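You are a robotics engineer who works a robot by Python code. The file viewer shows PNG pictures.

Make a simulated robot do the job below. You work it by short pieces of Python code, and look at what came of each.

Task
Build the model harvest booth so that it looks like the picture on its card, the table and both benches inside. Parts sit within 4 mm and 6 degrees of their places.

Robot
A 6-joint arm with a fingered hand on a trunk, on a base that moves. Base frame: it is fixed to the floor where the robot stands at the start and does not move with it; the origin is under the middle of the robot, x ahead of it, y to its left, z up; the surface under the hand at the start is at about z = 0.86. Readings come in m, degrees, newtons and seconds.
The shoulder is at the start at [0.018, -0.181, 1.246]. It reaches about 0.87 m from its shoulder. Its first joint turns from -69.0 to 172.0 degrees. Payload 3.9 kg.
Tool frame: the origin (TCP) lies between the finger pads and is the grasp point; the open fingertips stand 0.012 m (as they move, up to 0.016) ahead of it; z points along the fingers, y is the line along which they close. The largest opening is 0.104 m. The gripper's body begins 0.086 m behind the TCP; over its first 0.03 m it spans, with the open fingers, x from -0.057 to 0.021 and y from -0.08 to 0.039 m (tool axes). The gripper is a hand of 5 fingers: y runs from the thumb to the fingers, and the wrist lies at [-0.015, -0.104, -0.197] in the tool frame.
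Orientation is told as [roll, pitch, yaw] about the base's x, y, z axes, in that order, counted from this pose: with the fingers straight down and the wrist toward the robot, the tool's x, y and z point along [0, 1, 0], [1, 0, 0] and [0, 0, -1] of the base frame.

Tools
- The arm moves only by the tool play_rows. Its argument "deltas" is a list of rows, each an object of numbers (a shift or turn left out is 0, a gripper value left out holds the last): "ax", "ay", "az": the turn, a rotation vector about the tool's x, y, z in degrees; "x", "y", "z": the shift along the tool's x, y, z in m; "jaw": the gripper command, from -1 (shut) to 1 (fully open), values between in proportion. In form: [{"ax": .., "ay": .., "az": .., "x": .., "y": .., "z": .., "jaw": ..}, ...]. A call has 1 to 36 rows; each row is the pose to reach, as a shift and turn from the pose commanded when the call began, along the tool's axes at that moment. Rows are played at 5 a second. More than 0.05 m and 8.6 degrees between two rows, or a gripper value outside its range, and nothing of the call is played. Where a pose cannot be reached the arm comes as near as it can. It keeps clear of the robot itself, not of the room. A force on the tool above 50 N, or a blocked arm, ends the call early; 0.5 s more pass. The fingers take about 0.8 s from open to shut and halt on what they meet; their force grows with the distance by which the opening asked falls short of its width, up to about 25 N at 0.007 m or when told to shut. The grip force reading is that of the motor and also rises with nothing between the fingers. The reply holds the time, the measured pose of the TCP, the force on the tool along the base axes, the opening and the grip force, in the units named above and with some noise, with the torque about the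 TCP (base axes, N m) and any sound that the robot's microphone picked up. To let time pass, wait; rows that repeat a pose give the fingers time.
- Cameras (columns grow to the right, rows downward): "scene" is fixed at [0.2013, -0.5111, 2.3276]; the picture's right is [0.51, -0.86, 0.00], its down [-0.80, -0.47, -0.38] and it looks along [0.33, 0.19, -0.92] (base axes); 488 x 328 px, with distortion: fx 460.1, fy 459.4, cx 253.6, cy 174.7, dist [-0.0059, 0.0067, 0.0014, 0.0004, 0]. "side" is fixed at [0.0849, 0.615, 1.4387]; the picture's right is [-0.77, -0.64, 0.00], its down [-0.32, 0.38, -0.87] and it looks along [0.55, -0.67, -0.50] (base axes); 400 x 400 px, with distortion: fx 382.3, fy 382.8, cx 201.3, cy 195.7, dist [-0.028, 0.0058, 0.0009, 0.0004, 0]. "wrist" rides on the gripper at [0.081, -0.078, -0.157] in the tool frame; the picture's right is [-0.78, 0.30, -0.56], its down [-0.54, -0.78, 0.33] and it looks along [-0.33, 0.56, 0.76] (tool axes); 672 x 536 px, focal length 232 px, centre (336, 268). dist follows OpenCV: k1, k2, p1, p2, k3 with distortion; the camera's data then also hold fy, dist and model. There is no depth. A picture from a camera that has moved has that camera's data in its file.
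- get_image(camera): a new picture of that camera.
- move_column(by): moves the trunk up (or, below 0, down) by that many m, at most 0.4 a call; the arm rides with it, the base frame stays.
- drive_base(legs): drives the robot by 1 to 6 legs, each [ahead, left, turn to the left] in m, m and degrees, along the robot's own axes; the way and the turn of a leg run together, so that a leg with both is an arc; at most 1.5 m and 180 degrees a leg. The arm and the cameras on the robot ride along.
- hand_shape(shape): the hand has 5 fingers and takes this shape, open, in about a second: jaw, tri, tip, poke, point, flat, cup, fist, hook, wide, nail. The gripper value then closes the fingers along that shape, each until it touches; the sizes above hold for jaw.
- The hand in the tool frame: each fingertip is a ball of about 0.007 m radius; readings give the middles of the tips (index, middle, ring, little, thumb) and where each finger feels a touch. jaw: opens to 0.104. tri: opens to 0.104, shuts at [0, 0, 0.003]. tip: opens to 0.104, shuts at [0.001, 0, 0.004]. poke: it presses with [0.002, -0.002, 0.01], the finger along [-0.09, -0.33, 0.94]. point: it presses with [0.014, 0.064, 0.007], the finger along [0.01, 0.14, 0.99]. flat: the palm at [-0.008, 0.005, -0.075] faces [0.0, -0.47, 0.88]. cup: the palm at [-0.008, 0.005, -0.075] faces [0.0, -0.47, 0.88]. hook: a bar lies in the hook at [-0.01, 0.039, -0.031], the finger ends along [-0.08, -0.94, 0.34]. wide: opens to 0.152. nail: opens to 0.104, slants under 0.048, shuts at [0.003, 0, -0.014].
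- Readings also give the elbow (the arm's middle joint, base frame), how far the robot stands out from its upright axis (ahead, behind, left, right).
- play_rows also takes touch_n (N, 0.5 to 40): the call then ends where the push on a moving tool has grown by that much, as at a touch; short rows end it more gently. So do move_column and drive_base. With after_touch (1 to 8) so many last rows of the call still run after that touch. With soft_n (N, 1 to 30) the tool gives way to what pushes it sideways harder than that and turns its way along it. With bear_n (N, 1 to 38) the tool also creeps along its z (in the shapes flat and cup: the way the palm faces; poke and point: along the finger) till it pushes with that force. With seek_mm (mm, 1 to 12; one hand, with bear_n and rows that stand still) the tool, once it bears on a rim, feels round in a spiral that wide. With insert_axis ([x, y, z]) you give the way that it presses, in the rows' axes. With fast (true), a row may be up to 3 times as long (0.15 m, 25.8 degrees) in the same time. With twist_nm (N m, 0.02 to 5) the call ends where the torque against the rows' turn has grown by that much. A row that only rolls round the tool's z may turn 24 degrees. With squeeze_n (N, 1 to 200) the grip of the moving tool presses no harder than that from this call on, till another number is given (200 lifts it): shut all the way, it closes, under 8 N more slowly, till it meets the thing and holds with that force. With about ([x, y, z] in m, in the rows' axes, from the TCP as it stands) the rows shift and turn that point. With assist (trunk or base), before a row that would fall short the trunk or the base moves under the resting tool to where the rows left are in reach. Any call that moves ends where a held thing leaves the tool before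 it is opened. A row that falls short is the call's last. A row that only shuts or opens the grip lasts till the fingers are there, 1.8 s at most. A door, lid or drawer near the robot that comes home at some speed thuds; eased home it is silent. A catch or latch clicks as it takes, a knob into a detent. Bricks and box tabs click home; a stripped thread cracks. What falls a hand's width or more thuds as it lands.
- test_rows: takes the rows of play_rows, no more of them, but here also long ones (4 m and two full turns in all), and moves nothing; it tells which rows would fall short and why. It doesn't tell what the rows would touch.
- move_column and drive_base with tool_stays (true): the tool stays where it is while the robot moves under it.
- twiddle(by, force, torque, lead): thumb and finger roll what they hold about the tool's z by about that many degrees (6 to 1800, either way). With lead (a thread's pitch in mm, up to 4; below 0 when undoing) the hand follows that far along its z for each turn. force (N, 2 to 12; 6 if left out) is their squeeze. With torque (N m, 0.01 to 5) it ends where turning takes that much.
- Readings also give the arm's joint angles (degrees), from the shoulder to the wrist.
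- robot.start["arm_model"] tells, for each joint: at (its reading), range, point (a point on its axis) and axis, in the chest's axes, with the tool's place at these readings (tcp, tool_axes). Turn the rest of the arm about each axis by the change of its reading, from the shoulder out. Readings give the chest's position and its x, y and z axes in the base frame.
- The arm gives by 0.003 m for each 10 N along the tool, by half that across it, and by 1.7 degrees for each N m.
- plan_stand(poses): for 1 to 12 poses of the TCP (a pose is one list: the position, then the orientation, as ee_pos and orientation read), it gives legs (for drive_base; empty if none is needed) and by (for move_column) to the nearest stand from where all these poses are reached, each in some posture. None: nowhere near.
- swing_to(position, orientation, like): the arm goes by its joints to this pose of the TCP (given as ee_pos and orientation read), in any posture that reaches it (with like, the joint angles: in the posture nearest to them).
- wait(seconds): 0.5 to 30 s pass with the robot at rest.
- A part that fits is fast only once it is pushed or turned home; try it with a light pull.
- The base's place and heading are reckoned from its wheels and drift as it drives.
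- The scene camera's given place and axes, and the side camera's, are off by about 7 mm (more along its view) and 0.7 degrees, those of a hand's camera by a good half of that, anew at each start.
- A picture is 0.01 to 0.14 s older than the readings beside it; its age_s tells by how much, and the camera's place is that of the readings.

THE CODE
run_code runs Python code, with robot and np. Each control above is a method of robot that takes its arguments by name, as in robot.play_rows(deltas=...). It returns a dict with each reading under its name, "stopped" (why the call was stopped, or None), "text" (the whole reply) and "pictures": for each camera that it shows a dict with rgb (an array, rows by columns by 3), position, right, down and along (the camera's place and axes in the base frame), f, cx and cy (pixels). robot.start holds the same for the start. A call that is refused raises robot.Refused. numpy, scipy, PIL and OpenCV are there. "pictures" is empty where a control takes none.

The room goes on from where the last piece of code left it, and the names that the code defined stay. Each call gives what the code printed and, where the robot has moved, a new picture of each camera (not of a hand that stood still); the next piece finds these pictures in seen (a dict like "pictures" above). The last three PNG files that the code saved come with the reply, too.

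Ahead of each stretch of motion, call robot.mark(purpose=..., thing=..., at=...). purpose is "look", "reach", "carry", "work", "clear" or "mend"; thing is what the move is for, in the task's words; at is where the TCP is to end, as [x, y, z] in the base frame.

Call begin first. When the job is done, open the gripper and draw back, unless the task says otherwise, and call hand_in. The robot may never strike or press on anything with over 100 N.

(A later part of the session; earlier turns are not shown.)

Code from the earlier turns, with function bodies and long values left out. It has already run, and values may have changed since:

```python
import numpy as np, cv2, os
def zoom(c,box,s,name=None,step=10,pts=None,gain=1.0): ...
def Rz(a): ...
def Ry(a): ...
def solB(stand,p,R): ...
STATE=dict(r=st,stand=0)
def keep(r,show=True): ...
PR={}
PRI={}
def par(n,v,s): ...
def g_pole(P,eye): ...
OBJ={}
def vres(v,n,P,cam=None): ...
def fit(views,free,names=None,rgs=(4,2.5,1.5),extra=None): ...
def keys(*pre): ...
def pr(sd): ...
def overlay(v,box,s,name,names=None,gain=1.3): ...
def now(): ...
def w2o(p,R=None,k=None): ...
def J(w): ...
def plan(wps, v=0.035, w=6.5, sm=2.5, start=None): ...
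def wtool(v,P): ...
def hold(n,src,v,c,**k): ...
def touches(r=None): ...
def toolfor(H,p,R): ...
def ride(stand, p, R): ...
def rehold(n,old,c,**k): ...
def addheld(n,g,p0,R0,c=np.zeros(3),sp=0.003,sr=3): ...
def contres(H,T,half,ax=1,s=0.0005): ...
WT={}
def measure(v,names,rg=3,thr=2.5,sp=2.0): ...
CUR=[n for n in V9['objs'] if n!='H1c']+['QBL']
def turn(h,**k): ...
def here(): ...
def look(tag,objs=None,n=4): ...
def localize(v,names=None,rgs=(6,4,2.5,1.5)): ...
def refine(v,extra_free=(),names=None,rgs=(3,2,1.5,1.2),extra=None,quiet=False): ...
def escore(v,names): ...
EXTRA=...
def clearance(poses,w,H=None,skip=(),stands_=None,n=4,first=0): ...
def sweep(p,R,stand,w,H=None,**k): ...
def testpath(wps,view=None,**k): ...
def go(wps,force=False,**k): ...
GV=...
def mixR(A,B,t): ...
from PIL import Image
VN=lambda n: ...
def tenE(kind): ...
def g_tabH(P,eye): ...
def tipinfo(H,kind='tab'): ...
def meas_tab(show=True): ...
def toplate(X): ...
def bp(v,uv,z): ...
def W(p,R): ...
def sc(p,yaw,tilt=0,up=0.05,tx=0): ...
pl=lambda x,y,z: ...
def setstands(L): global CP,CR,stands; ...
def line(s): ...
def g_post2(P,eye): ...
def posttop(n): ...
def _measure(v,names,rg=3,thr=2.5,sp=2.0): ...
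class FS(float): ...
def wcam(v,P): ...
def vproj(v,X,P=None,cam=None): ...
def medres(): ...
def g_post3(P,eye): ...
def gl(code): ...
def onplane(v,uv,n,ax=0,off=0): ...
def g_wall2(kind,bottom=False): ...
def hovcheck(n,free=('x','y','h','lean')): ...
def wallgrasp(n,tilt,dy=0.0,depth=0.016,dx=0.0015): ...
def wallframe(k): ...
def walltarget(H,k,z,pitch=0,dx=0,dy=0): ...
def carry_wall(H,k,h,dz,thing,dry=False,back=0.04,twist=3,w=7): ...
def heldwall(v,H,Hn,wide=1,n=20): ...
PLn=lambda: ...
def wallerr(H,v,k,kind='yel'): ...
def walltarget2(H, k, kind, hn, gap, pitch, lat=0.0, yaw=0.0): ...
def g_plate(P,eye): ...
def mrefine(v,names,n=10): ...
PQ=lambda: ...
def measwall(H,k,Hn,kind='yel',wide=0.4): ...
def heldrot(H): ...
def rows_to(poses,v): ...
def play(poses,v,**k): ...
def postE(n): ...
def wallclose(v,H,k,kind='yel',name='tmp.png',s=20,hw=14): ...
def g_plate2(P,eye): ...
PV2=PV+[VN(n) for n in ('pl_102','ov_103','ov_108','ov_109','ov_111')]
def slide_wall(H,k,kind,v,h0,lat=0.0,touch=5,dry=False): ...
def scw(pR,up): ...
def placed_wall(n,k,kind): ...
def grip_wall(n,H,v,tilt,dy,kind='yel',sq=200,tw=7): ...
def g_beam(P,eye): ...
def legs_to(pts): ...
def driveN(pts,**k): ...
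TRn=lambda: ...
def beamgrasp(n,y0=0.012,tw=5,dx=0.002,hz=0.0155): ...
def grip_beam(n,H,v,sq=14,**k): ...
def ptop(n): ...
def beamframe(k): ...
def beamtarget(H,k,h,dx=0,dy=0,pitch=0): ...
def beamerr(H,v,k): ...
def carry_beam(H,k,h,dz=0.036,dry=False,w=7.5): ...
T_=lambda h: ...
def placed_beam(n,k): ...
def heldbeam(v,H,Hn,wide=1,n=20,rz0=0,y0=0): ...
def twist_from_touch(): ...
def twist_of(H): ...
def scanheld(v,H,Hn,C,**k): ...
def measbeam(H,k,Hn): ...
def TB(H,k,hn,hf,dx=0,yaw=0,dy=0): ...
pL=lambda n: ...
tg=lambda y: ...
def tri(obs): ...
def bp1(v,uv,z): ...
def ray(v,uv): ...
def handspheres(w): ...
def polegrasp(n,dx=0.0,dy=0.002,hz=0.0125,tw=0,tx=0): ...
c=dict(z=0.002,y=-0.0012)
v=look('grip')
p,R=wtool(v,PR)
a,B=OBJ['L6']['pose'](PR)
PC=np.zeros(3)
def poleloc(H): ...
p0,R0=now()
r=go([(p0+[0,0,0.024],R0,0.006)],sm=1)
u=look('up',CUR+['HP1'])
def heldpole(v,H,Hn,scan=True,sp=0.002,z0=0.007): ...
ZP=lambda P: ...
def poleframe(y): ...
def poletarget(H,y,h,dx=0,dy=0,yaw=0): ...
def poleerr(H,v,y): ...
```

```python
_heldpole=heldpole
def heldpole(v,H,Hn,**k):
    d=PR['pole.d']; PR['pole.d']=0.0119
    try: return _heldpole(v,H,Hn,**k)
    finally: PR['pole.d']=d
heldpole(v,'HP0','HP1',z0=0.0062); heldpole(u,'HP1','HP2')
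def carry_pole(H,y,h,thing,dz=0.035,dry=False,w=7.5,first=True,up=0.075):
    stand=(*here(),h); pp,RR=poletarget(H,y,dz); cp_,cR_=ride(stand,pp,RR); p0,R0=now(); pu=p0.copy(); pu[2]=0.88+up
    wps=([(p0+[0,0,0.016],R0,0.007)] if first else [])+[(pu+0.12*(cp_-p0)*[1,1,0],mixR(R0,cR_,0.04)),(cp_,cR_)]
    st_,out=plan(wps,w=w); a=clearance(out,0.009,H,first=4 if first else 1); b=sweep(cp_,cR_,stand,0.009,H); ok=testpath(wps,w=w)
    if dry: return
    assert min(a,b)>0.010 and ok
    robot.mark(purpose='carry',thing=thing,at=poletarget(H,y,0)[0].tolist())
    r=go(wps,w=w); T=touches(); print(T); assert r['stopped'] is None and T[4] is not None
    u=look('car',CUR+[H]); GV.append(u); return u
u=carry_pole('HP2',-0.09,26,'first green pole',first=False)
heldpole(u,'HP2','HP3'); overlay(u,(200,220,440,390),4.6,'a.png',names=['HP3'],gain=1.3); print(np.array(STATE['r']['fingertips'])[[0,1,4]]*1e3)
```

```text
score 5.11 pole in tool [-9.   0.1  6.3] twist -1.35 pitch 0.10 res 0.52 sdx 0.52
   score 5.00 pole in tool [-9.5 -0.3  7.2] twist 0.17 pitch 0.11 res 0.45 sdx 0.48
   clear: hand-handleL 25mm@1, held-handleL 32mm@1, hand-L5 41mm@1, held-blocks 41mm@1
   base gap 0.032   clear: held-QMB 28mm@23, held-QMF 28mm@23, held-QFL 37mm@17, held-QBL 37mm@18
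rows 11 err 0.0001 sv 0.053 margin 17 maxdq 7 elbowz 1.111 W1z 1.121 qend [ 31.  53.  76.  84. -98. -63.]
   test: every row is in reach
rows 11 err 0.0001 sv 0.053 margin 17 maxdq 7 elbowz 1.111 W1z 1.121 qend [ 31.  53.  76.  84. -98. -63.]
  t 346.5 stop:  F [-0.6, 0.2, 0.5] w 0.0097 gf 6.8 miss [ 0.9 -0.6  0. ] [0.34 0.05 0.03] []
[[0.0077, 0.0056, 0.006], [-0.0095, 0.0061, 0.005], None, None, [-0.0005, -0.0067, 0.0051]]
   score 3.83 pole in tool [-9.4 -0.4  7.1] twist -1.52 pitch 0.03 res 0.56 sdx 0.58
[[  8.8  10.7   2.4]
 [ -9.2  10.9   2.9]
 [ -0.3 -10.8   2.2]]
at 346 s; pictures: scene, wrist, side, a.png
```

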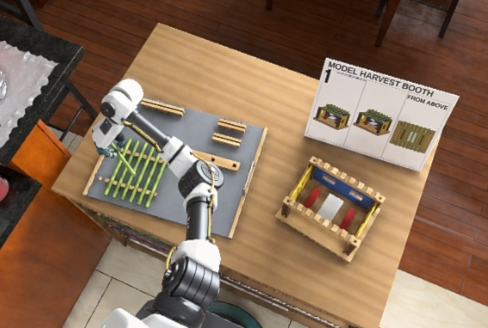

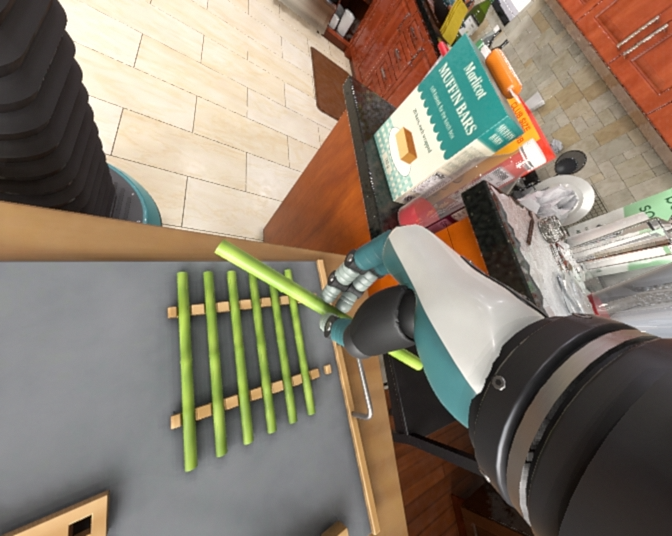

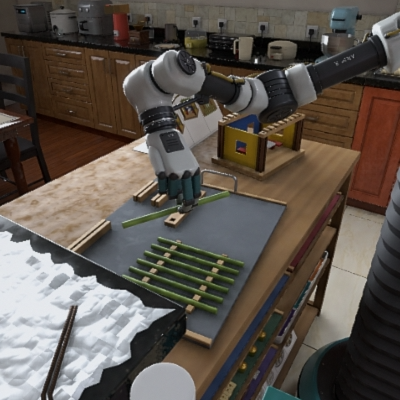

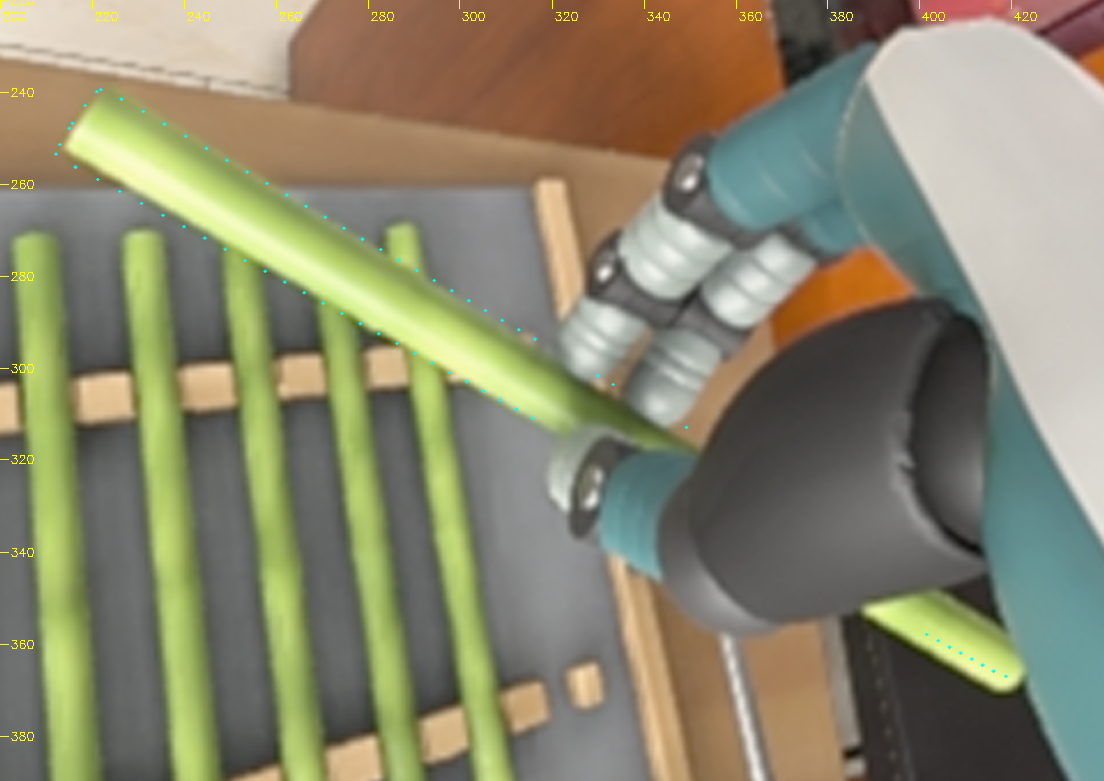

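```python
def fitpole(v,H,Hn,ymid,scan=True,quiet=False):
    a,tw,pt=poleloc(H); B0=Rz(tw)@np.diag([-1.,1,-1]); addheld(Hn,g_pole,np.array([a[0],a[1],0.0075]),B0,PC,sp=0.003,sr=5)
    PRI[Hn+'.rx']=(0,0.05); PRI[Hn+'.z']=(0,0.003); PRI[Hn+'.ry']=(0,1.5); v['objs']=[m for m in v['objs'] if m[0]!='H']+[Hn]; ks=keys(Hn)
    d0,pd0=PR['pole.d'],PRI['pole.d']; PR['pole.d']=0.012; PRI['pole.d']=(0.012,0.002); WT[Hn]=1.0
    def ex(P):
        a,B=OBJ[Hn]['loc'](P); c=a-B[:,0]*a[0]/B[0,0]; return np.array([(c[1]-ymid)/0.0003])
    try:
        measure(v,[Hn],2); L=[]
        for rz in (np.arange(-10,10.1,0.8) if scan else [0]):
            for y in (-0.002,-0.001,0,0.001,0.002):
                PR.update({k:0 for k in ks}); PR[Hn+'.rz']=rz; PR[Hn+'.y']=y; L.append((escore(v,[Hn]),rz,y))
        L.sort(reverse=True); best=None
        for s_,rz,y in L[:3]:
            PR.update({k:0 for k in ks}); PR[Hn+'.rz']=rz; PR[Hn+'.y']=y; PR['pole.d']=0.012
            fit([v],ks+['pole.d'],names=[Hn],rgs=(4,3,2,1.5),extra=ex); s_=escore(v,[Hn])
            if best is None or s_>best[0]: best=(s_,{k:PR[k] for k in ks+['pole.d']})
        PR.update(best[1]); sd=fit([v],ks+['pole.d'],names=[Hn],rgs=(1.5,),extra=ex); a,tw,pt=poleloc(Hn)
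        print('  ',v['name'],'score %.2f pole in tool'%best[0],(a*1e3).round(1),'twist %.2f pitch %.2f d %.2f'%(tw,pt,PR['pole.d']*1e3),'res %.2f'%np.median(np.abs(vres(v,Hn,PR))),'sd x %.2f z %.2f'%(sd[Hn+'.x']*1e3,sd[Hn+'.z']*1e3))
        overlay(v,(200,220,440,390),4.6,'tmp.png',names=[Hn],gain=1.2)
    finally: PR['pole.d']=d0; PRI['pole.d']=pd0
    return best[0]
ims=[]
for nm,ym in (('grip_167',-0.0012),('up_168',-0.0012),('car_169',-0.0012)):
    fitpole(VN(nm),'HP0','HP3',ym); ims.append(np.array(Image.open('tmp.png'))[60:720])
Image.fromarray(np.vstack(ims)).resize((828,1485)).save('tmp.png')
```

```text
grip_167 score 5.41 pole in tool [-9.1 -1.2  7.3] twist 0.27 pitch 0.30 d 12.46 res 0.12 sd x 0.43 z 1.48
   up_168 score 5.36 pole in tool [-9.3 -1.4  8.4] twist 1.42 pitch 0.20 d 12.00 res 0.13 sd x 0.23 z 0.54
   car_169 score 4.67 pole in tool [-9.  -1.4 10.5] twist 0.62 pitch 0.90 d 12.74 res 0.22 sd x 0.29 z 0.56
at 346 s; pictures: tmp.png
```

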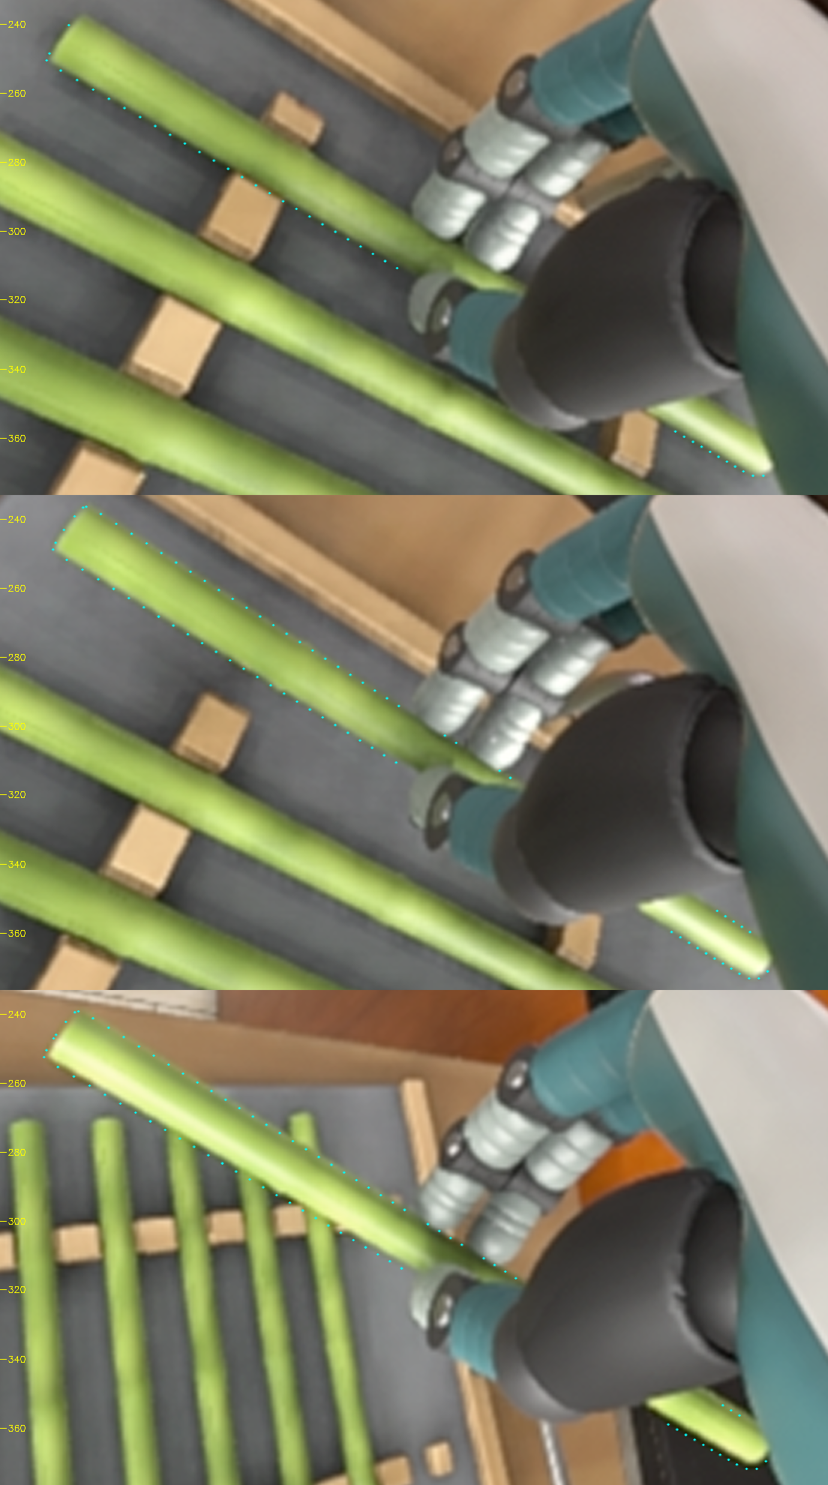

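```python
ims=[]
for nm in ('low_166','grip_167','up_168','car_169'):
    ims.append(zoom(VN(nm),(305,280,365,340),9,step=10,gain=1.4))
Image.fromarray(np.vstack([np.hstack(ims[:2]),np.hstack(ims[2:])])).save('a.png')
ims=[np.hstack([zoom(VN(nm),(208,228,244,264),10,step=10,gain=1.2),zoom(VN(nm),(394,342,430,378),10,step=10,gain=1.0)]) for nm in ('grip_167','up_168','car_169')]
Image.fromarray(np.vstack(ims)).save('b.png')
```

```text
at 346 s; pictures: a.png, b.png
```

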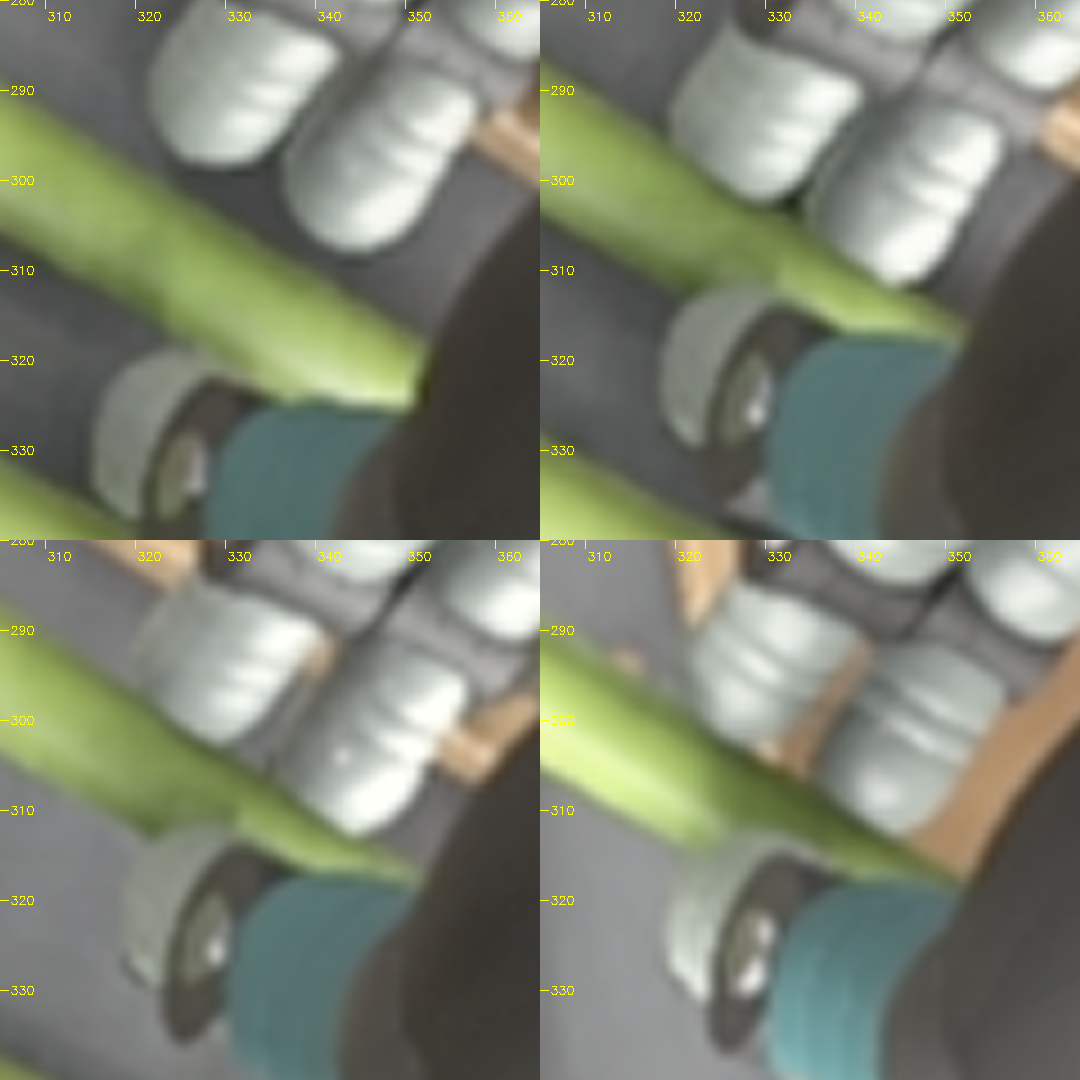

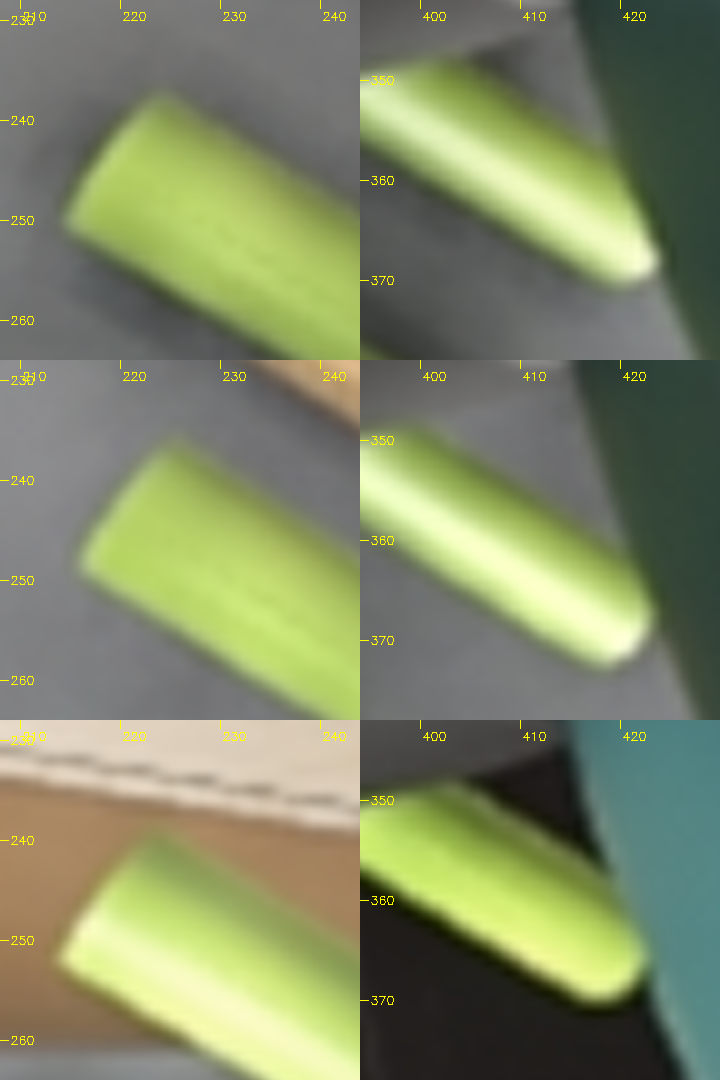

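```python
def ymid():
    F=np.array(STATE['r']['fingertips']); T=touches(); a=((F[0,1]+F[1,1])/2+F[4,1])/2
    if all(T[i] is not None for i in (0,1,4)): a=(a+((T[0][1]+T[1][1])/2+T[4][1])/2)/2
    return a-0.0012
r=turn(26); print(touches(),np.array(r['fingertips'])[[0,1,4]]*1e3)
v=look('st',CUR+['HP3']); localize(v,PLn(),rgs=(10,7,4,2.5,1.5)); mrefine(v,PQ()); fitpole(v,'HP3','HP4',ymid()); poleerr('HP4',v,-0.09); overlay(v,(130,120,480,450),3.2,'a.png')
```

```text
stopped: None | clock=350.0 ee_pos=[0.7062, -0.579, 1.0585] orient=[-0.2, -0.1, 87.4] ft_for=[0.6, 0.6, 0.0] torque=[0.01, 0.0, 0.0] grippe=0.0097 grasp_=7.0 joint=[30.6, 53.4, 0.0, 77.8, 83.7, -97.6, -62.1] robot=[0.0812, -0.3517, 26.5]
    touch: [[0.008, 0.0051, 0.0049], [-0.0093, 0.0058, 0.0052], -, -, [-0.001, -0.0061, 0.005]]
[[0.008, 0.0051, 0.0049], [-0.0093, 0.0058, 0.0052], None, None, [-0.001, -0.0061, 0.005]] [[  8.8  10.7   2.4]
 [ -9.2  10.9   2.9]
 [ -0.3 -10.8   2.2]]
st27.x -3.25±1.12; st27.y 4.77±1.01; st27.h 0.38±0.10; v_st_170.z -0.09±0.11
   res plate:182/0.18 tray:282/0.49 QBR:47/0.37 QFL:55/0.60 QFR:44/0.51 QB1:80/0.27 QB2:110/0.45 QTB:50/0.37 QWR:222/0.18 QWL:161/0.33 QWB:10/0.42 QMB:55/0.16 QMF:353/0.21
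st_170 dp [-0.1  0.1 -0.1] dr [-0.11 -0.13 -0.02]
   res plate:182/0.21 tray:282/0.66 QBR:43/0.30 QFL:55/0.55 QFR:44/0.52 QB1:78/0.22 QB2:107/0.44 QTB:43/0.16 QWR:221/0.21 QWL:156/0.35 QWB:11/0.42 QMB:55/0.16 QMF:347/0.18
   st_170 score 4.53 pole in tool [-9.3 -1.4  9.3] twist 0.14 pitch 0.59 d 11.86 res 0.22 sd x 0.22 z 0.58
along -1.29; front (y,h) [-1.91 31.03] back [-1.78 33.68]
at 350 s; pictures: scene, wrist, side, tmp.png, a.png
```

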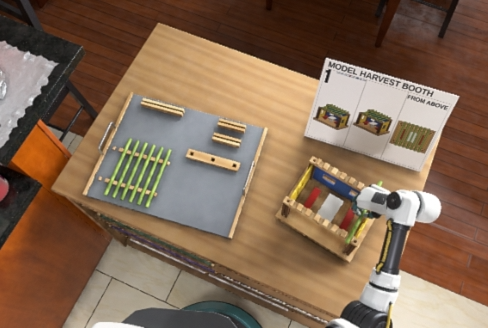

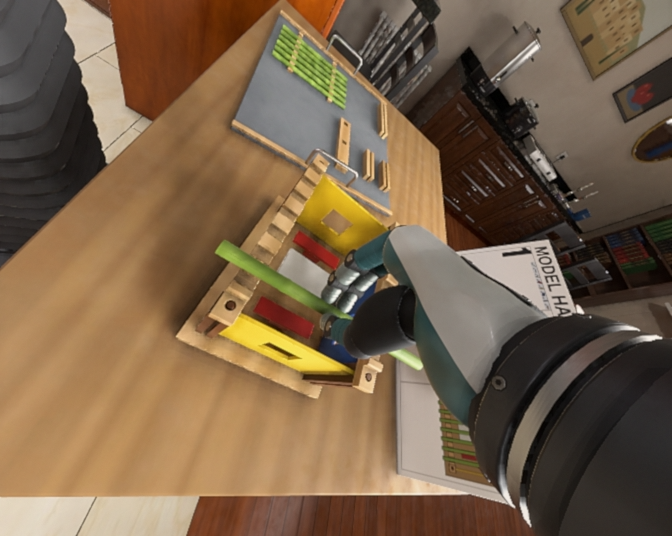

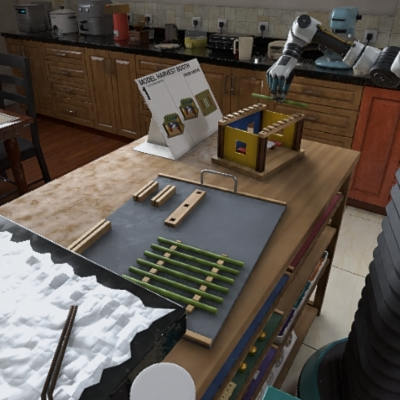

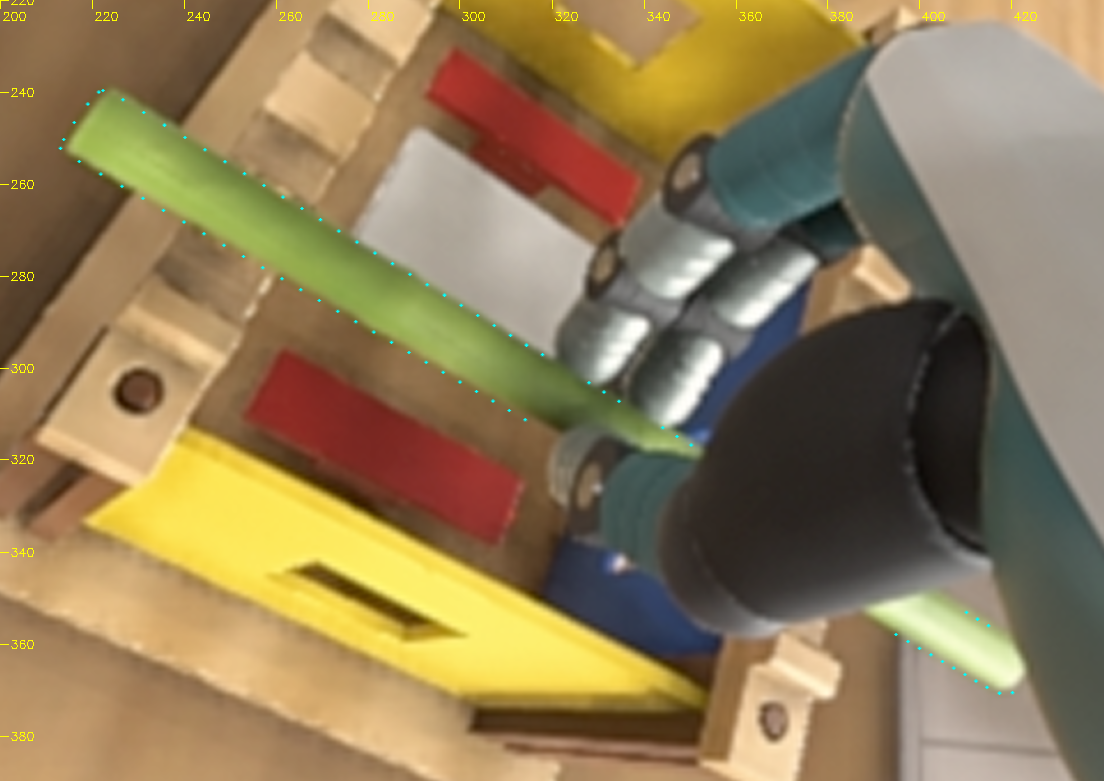

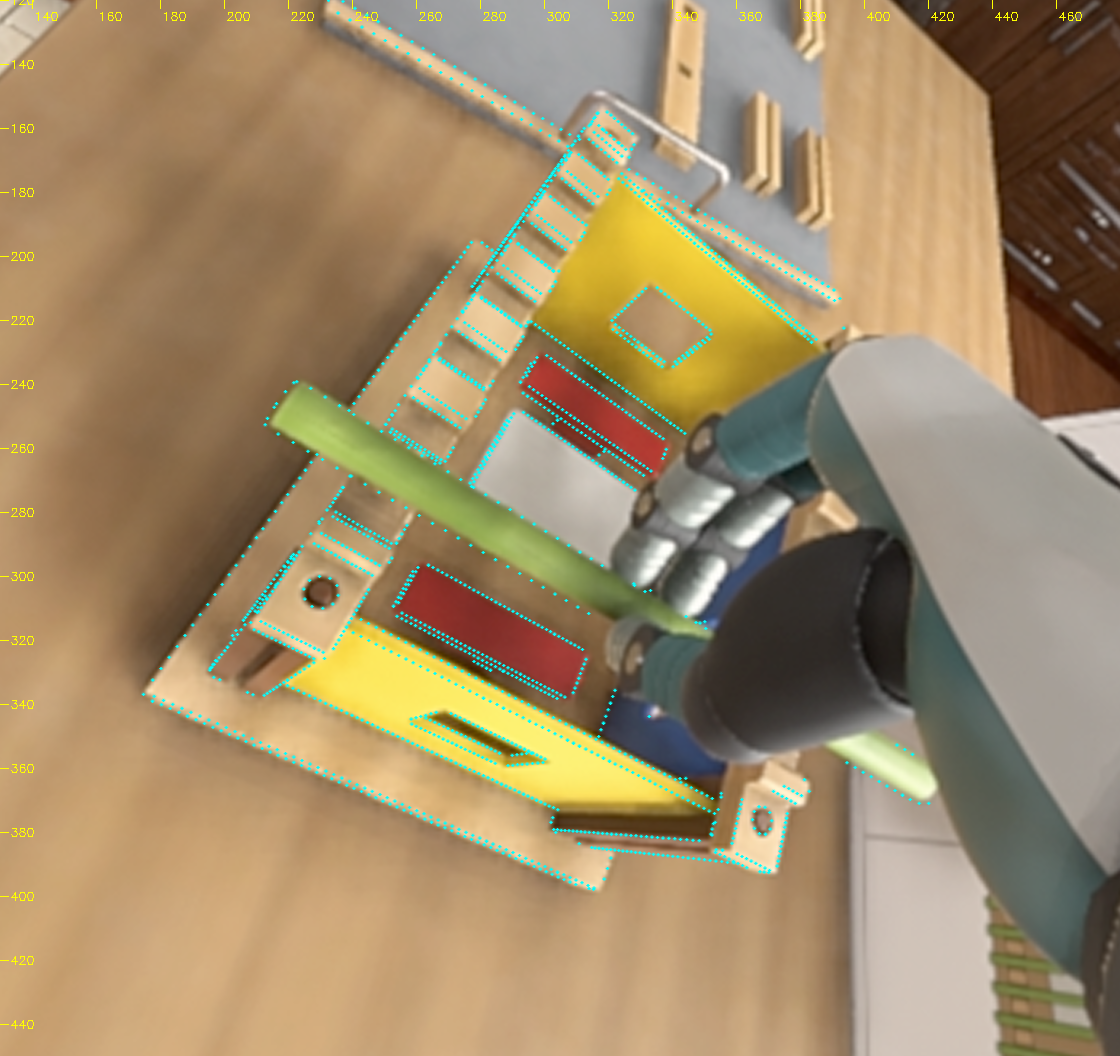

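```python
def seat_pole(H,y,v,Hn,hend=-0.001):
    wps=[(*poletarget(H,y,0.013,dy=0.0004),0.008),(*poletarget(H,y,hend,dy=0.0004),0.004)]
    st_,out=plan(wps,w=2.5,sm=1.2,start=w2o(*wtool(v,PR))); clearance(out,0.009,None)
    r=go(wps,w=2.5,sm=1.2,view=v,touch_n=2.5); print(touches())
    v=look('seat',CUR+[H]); 
    for a in 'xyz': PRI[v['nz']+'.r'+a]=(0,0.3)
    mrefine(v,PQ(),n=5); fitpole(v,H,Hn,ymid()); c,o=poleerr(Hn,v,y); return v,c,o
v,c,o=seat_pole('HP4',-0.09,v,'HP5')
```

```text
clear: hand-QWR 21mm@6, hand-QMB 38mm@6, hand-QMF 44mm@6, hand-QFR 55mm@6
rows 7 err 0.0000 sv 0.053 margin 17 maxdq 2 elbowz 1.180 W1z 1.257 qend [ 31.  50.  72.  80. -97. -67.]
  t 352.2 stop:  F [0.0, -0.9, 0.5] w 0.0097 gf 7.0 miss [0.1 1.8 0.4] [0.32 0.09 0.14] []
[[0.0087, 0.005, 0.005], [-0.0097, 0.0054, 0.0053], None, None, [-0.0012, -0.0062, 0.0051]]
seat_171 dp [ 0.1 -1.2  0. ] dr [-0.14 -0.09 -0.  ]
   res QBL:2/0.28 QBR:46/0.30 QFL:29/0.46 QFR:32/0.70 QB1:72/0.23 QB2:99/0.40 QTB:75/0.23 QWR:217/0.26 QWL:164/0.31 QWB:3/0.54 QMB:91/0.22 QMF:381/0.27
   seat_171 score 4.37 pole in tool [-9.3 -1.7  9.5] twist 0.86 pitch 1.55 d 12.44 res 0.37 sd x 0.25 z 0.60
along 0.30; front (y,h) [ 1.62 -2.08] back [-0.02  0.58]
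at 352 s; pictures: scene, wrist, side, tmp.png
```

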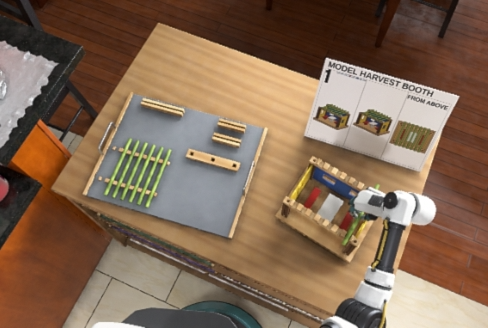

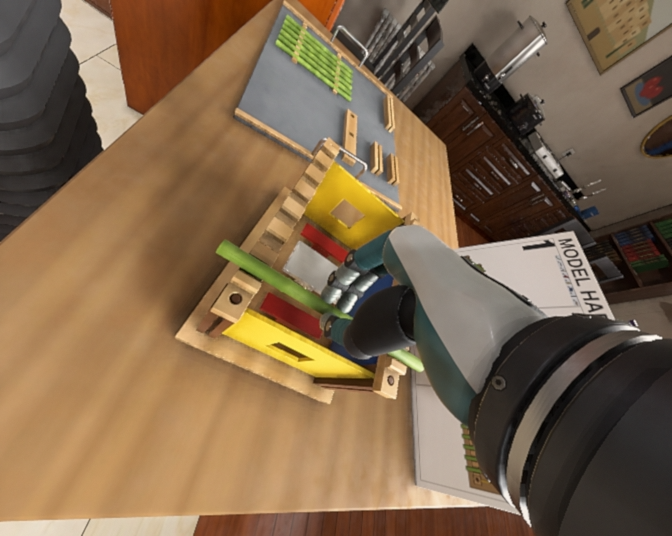

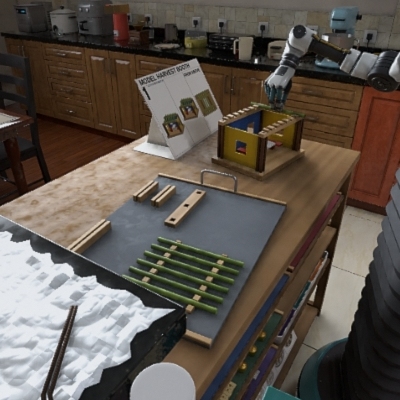

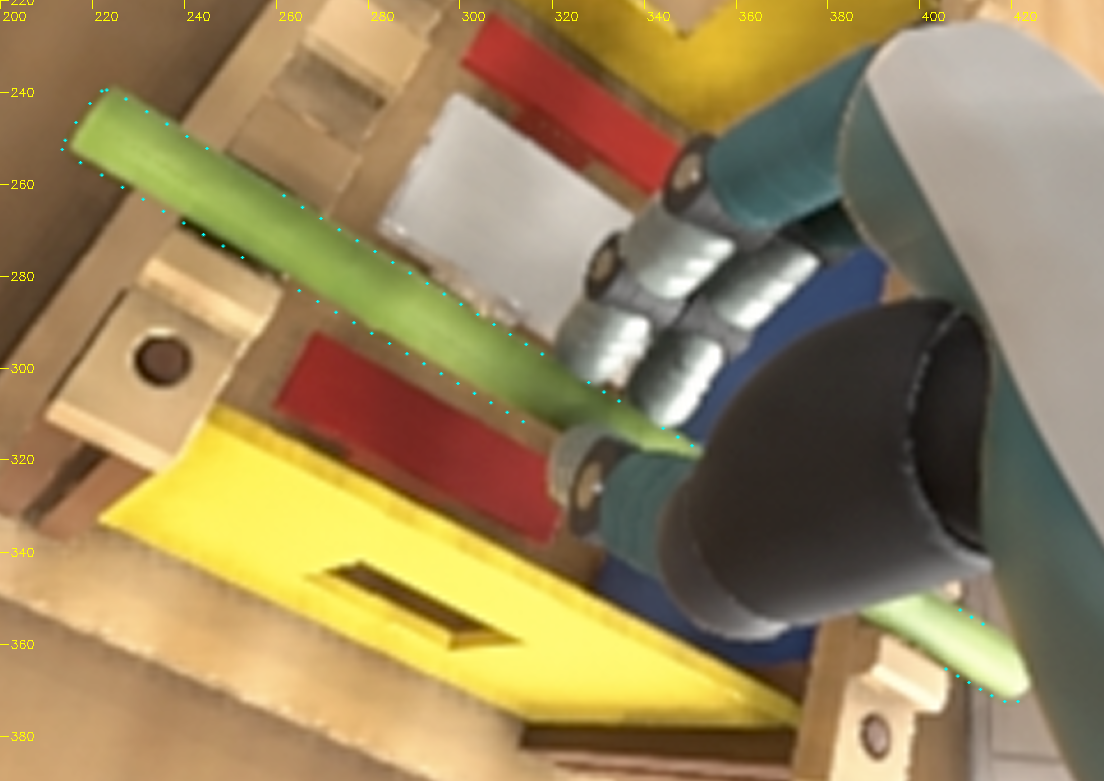

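```python
def placed_pole(n,y):
    par(n+'.x',0,0.003); par(n+'.y',0,0.0007); par(n+'.z',0,0.0007); par(n+'.rz',0,0.4); par(n+'.ry',0,0.4)
    def pose(P,v=None):
        p,R=OBJ['plate']['pose'](P); return p+R@[P[n+'.x'],y+P[n+'.y'],ZP(P)+P[n+'.z']],R@Rz(P[n+'.rz'])@Ry(P[n+'.ry'])
    OBJ[n]=dict(g=g_pole,pose=pose); CUR.append(n)
def release_pole(n,y,thing,up=0.036):
    p0,R0=now(); placed_pole(n,y); tgt=p0+[0,0,up]
    robot.mark(purpose='clear',thing=thing,at=tgt.tolist())
    r=go([(p0+[0,0,0.014],R0,0.008),(tgt,R0)],pre=[dict(jaw=J(0.018))],sm=1.2); print(touches(),np.array(r['fingertips'])[[0,1,4]]*1e3)
    v=look('rel'); mrefine(v,[m for m in PQ() if m[:2]!='QP'],n=5); WT[n]=1.0; sd=fit([v],keys(n),names=[n],rgs=(4,3,2,1.5)); WT.pop(n); pr(sd); PV2.append(v)
    overlay(v,(170,150,450,420),4,'a.png',names=[m for m in CUR if m[:2] in('QP','QM')],gain=1.3); return v
v=release_pole('QP0',-0.09,'first green pole')
g,gR=polegrasp('L5')
for h in range(76,100,4):
    print(h,[None if x is None else (round(float(x[1]),3),round(x[2])) for x in (solB((*here(),h),g+[0,0,z],gR) for z in (0,0.05,0.12))])
```

```text
rows 4 err 0.0001 sv 0.053 margin 16 maxdq 2 elbowz 1.181 W1z 1.260 qend [ 33.  52.  75.  82. -99. -63.]
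  t 354.7 stop:  F [0.4, 0.3, 0.6] w 0.0196 gf 0.1 miss [ 0.3 -3.  -1.1] [-0.1   0.13 -0.12] []
[None, None, None, None, None] [[  8.4  14.9   3.8]
 [-10.1  16.1   3.9]
 [ -1.9 -16.6   3. ]]
rel_172 dp [0.5 1.1 1. ] dr [-0.05 -0.2   0.07]
   res QBR:43/0.27 QFL:19/0.49 QFR:28/0.57 QB1:76/0.18 QB2:79/0.54 QTB:86/0.18 QWR:223/0.21 QWL:150/0.32 QWB:23/0.57 QMB:54/0.22 QMF:316/0.19
QP0.x 0.65±0.24; QP0.y -0.22±0.22; QP0.z 0.64±0.48; QP0.rz -0.42±0.14; QP0.ry 0.11±0.30
76 [(0.03, 31), (0.058, 33), (0.075, 34)]
80 [(0.048, 37), (0.068, 38), (0.081, 37)]
84 [(0.059, 42), (0.074, 43), (0.084, 37)]
88 [(0.066, 47), (0.078, 47), (0.085, 38)]
92 [(0.07, 52), (0.079, 49), (0.081, 40)]
96 [(0.07, 57), (0.076, 52), (0.073, 44)]
at 355 s; pictures: scene, wrist, side, a.png
```

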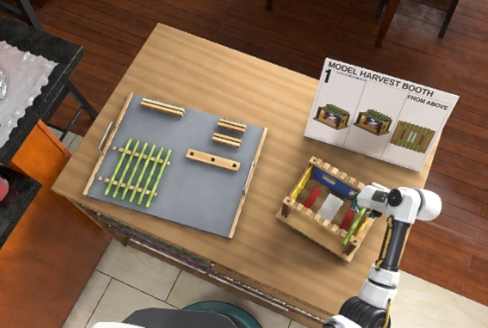

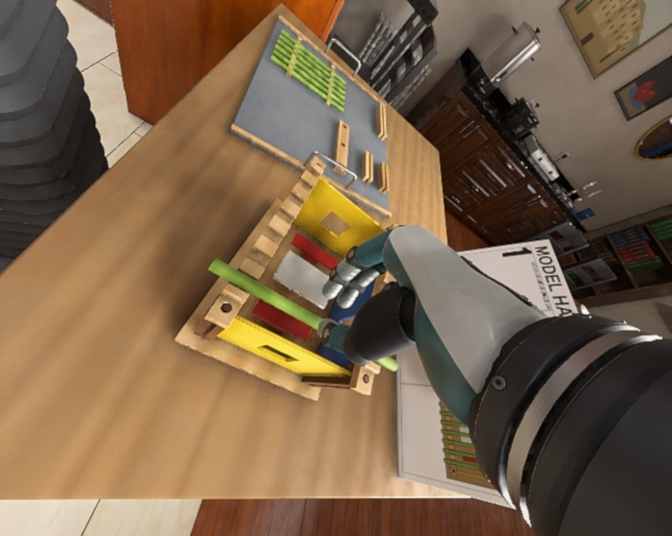

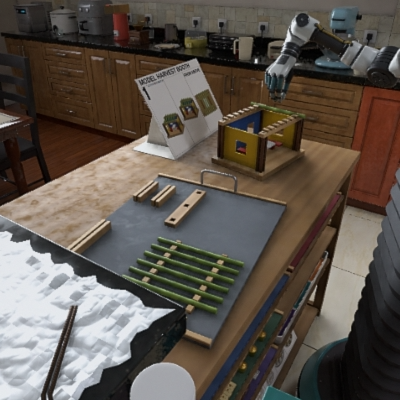

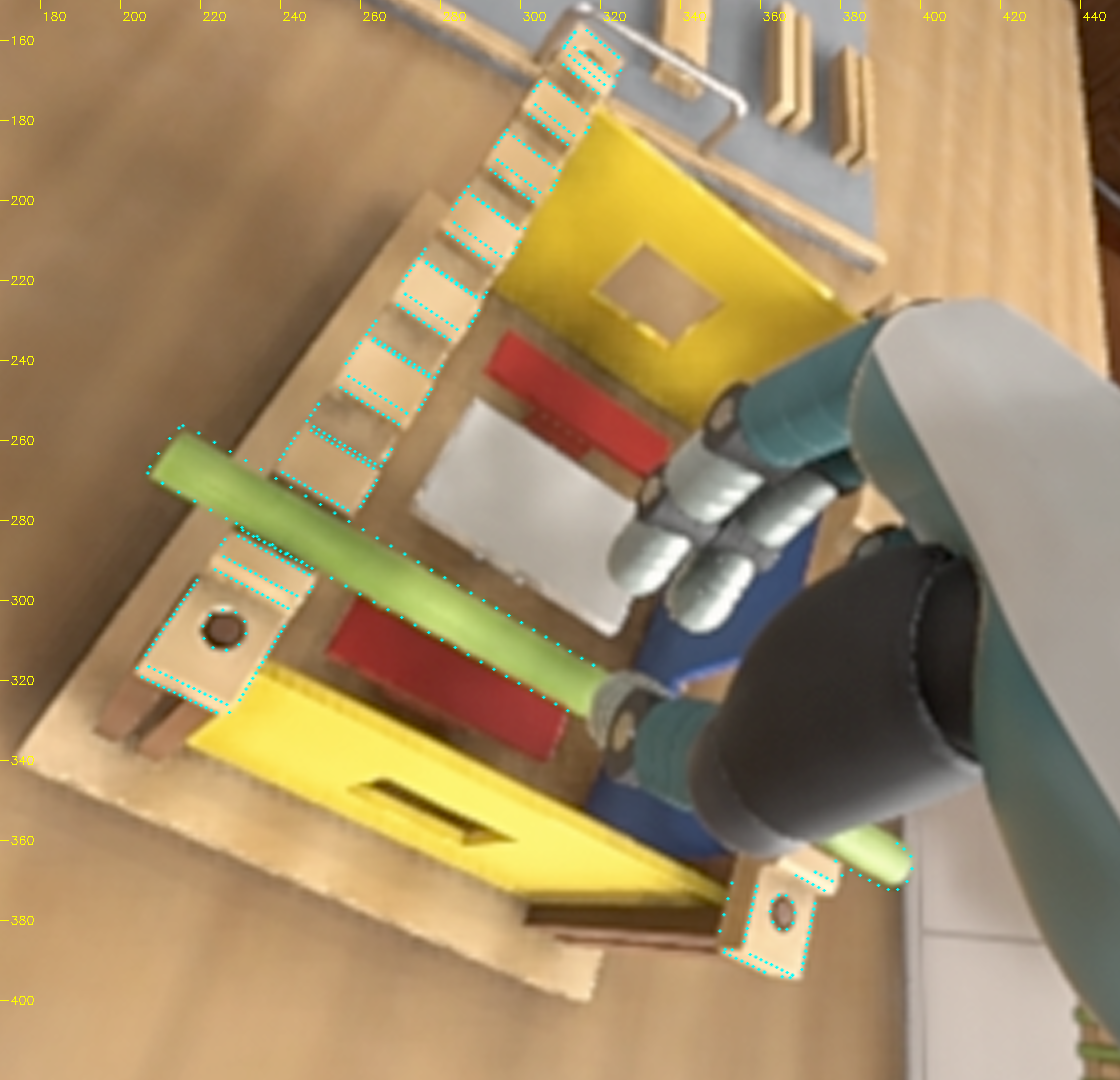

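```python
import cv2
cp_,cR_,_=EXTRA['card']
def rectcard(v,ys,zs,s=6000):
    Y,Z=np.meshgrid(np.arange(ys[0],ys[1],-1/s),np.arange(zs[1],zs[0],-1/s)); X=cp_+np.stack([0*Y,Y,Z],-1)@cR_.T
    uv=vproj(v,X.reshape(-1,3)).reshape(*Y.shape,2).astype(np.float32); im=v['rgb'] if 'rgb' in v else v['im']
    return np.clip(cv2.remap(np.asarray(im,np.float32),uv[...,0],uv[...,1],cv2.INTER_CUBIC)*1.3,0,255).astype(np.uint8)
print(VN('ov_155').keys())
ims=[rectcard(VN(n),(-0.06,-0.22),(0.06,0.22),3400) for n in ('ov_155','rel_163','st_154','ov_162')]
Image.fromarray(np.vstack([np.hstack(ims[:2]),np.hstack(ims[2:])])).save('a.png')
```

```text
dict_keys(['position', 'right', 'down', 'along', 'f', 'cx', 'cy', 'age_s', 'rgb', 'f32', 'name', 'stand', 'read', 'cam', 'objs', 'tp', 'nz', 'sm', 'lin', 'lg', 'M'])
at 355 s; pictures: a.png
```

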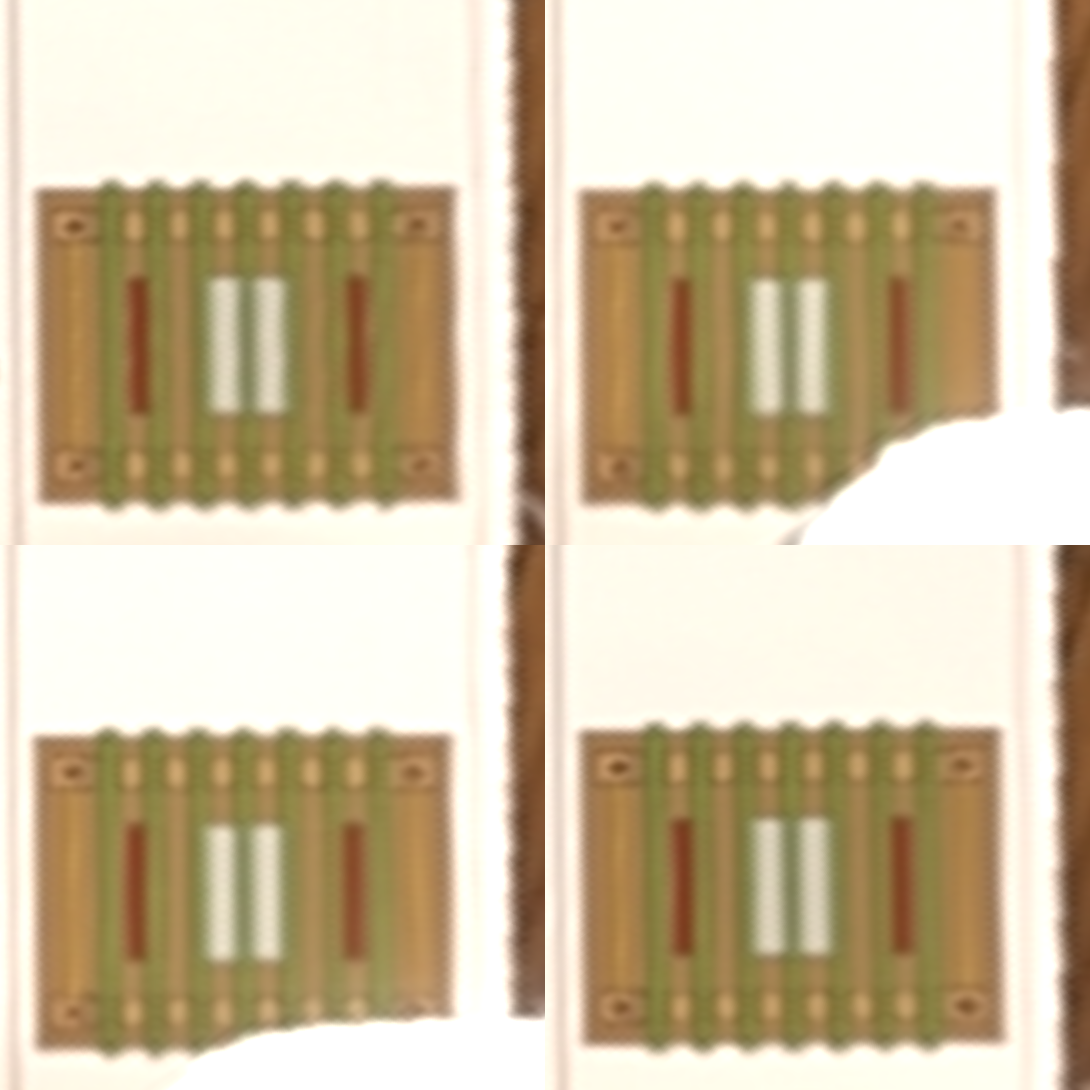

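```python
def to_pole(n,h,thing,**PK):
    p0,R0=now(); a=sweep(p0,R0,(*here(),h),0.019); assert a>0.015
    robot.mark(purpose='reach',thing=thing,at=polegrasp(n,**PK)[0].tolist())
    r=turn(h); assert r['stopped'] is None
    v=look('st'); localize(v,TRn(),rgs=(10,7,4,2.5,1.5)); GV.append(v); overlay(v,(60,150,520,536),2.4,'b.png')
    return v
def hover_pole(n,v,**PK):
    g,gR=polegrasp(n,**PK)
    wps=[(g+[0,0,0.07],gR),(g+[0,0,0.026],gR,0.018)]
    st_,out=plan(wps,w=7.5,start=w2o(*wtool(v,PR))); a=clearance(out,0.019); assert a>0.012
    r=go(wps,w=7.5,view=v); assert r['stopped'] is None
    v=look('hov'); refine(v,names=TRn(),rgs=(4,3,2,1.5)); GV.append(v); overlay(v,(120,150,560,536),2.5,'a.png')
    g,gR=polegrasp(n,**PK); p,R=w2o(*wtool(v,PR)); print('grasp point in tool',(R.T@(g-p)*1e3).round(1)); return v
PK=dict(dx=-0.002)
v=to_pole('L5',87,'second green pole',**PK)
assert abs(PR['st%d.h'%STATE['stand']]-0.5)<1.5
v=hover_pole('L5',v,**PK)
```

```text
base gap 0.033   clear: hand-QP0 29mm@1, hand-QMB 51mm@7, hand-QWL 53mm@7, hand-QWR 53mm@0
stopped: None | clock=357.7 ee_pos=[0.5867, 0.0788, 1.0615] orient=[0.7, -0.4, 147.7] ft_for=[-0.7, -0.1, 0.6] torque=[0.04, 0.01, 0.0] grippe=0.0196 grasp_=0.0 joint=[32.5, 52.4, 0.0, 76.2, 82.7, -99.3, -62.1] robot=[0.0787, -0.3522, 86.7]
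st28.x -4.11±1.49; st28.y 8.08±1.11; st28.h 0.38±0.13; v_st_173.z 0.21±0.61
   res tray:105/0.16
   clear: hand-L4 20mm@10, hand-L5 20mm@10, hand-tray 27mm@10, hand-handleL 28mm@10
rows 11 err 0.0001 sv 0.054 margin 17 maxdq 9 elbowz 1.107 W1z 1.122 qend [ 33.  23.  64.  37. -65. -29.]
  t 360.5 stop:  F [0.0, 0.9, 0.0] w 0.0196 gf 0.0 miss [ 0.4  0.2 -0.6] [-0.13  0.2  -0.13] []
hov_174 dp [ 0.8 -0.9  1.8] dr [-0.05 -0.06  0.08]
   res tray:63/0.19
grasp point in tool [ 0.9  1.  27.2]
at 361 s; pictures: scene, wrist, side, b.png, a.png
```

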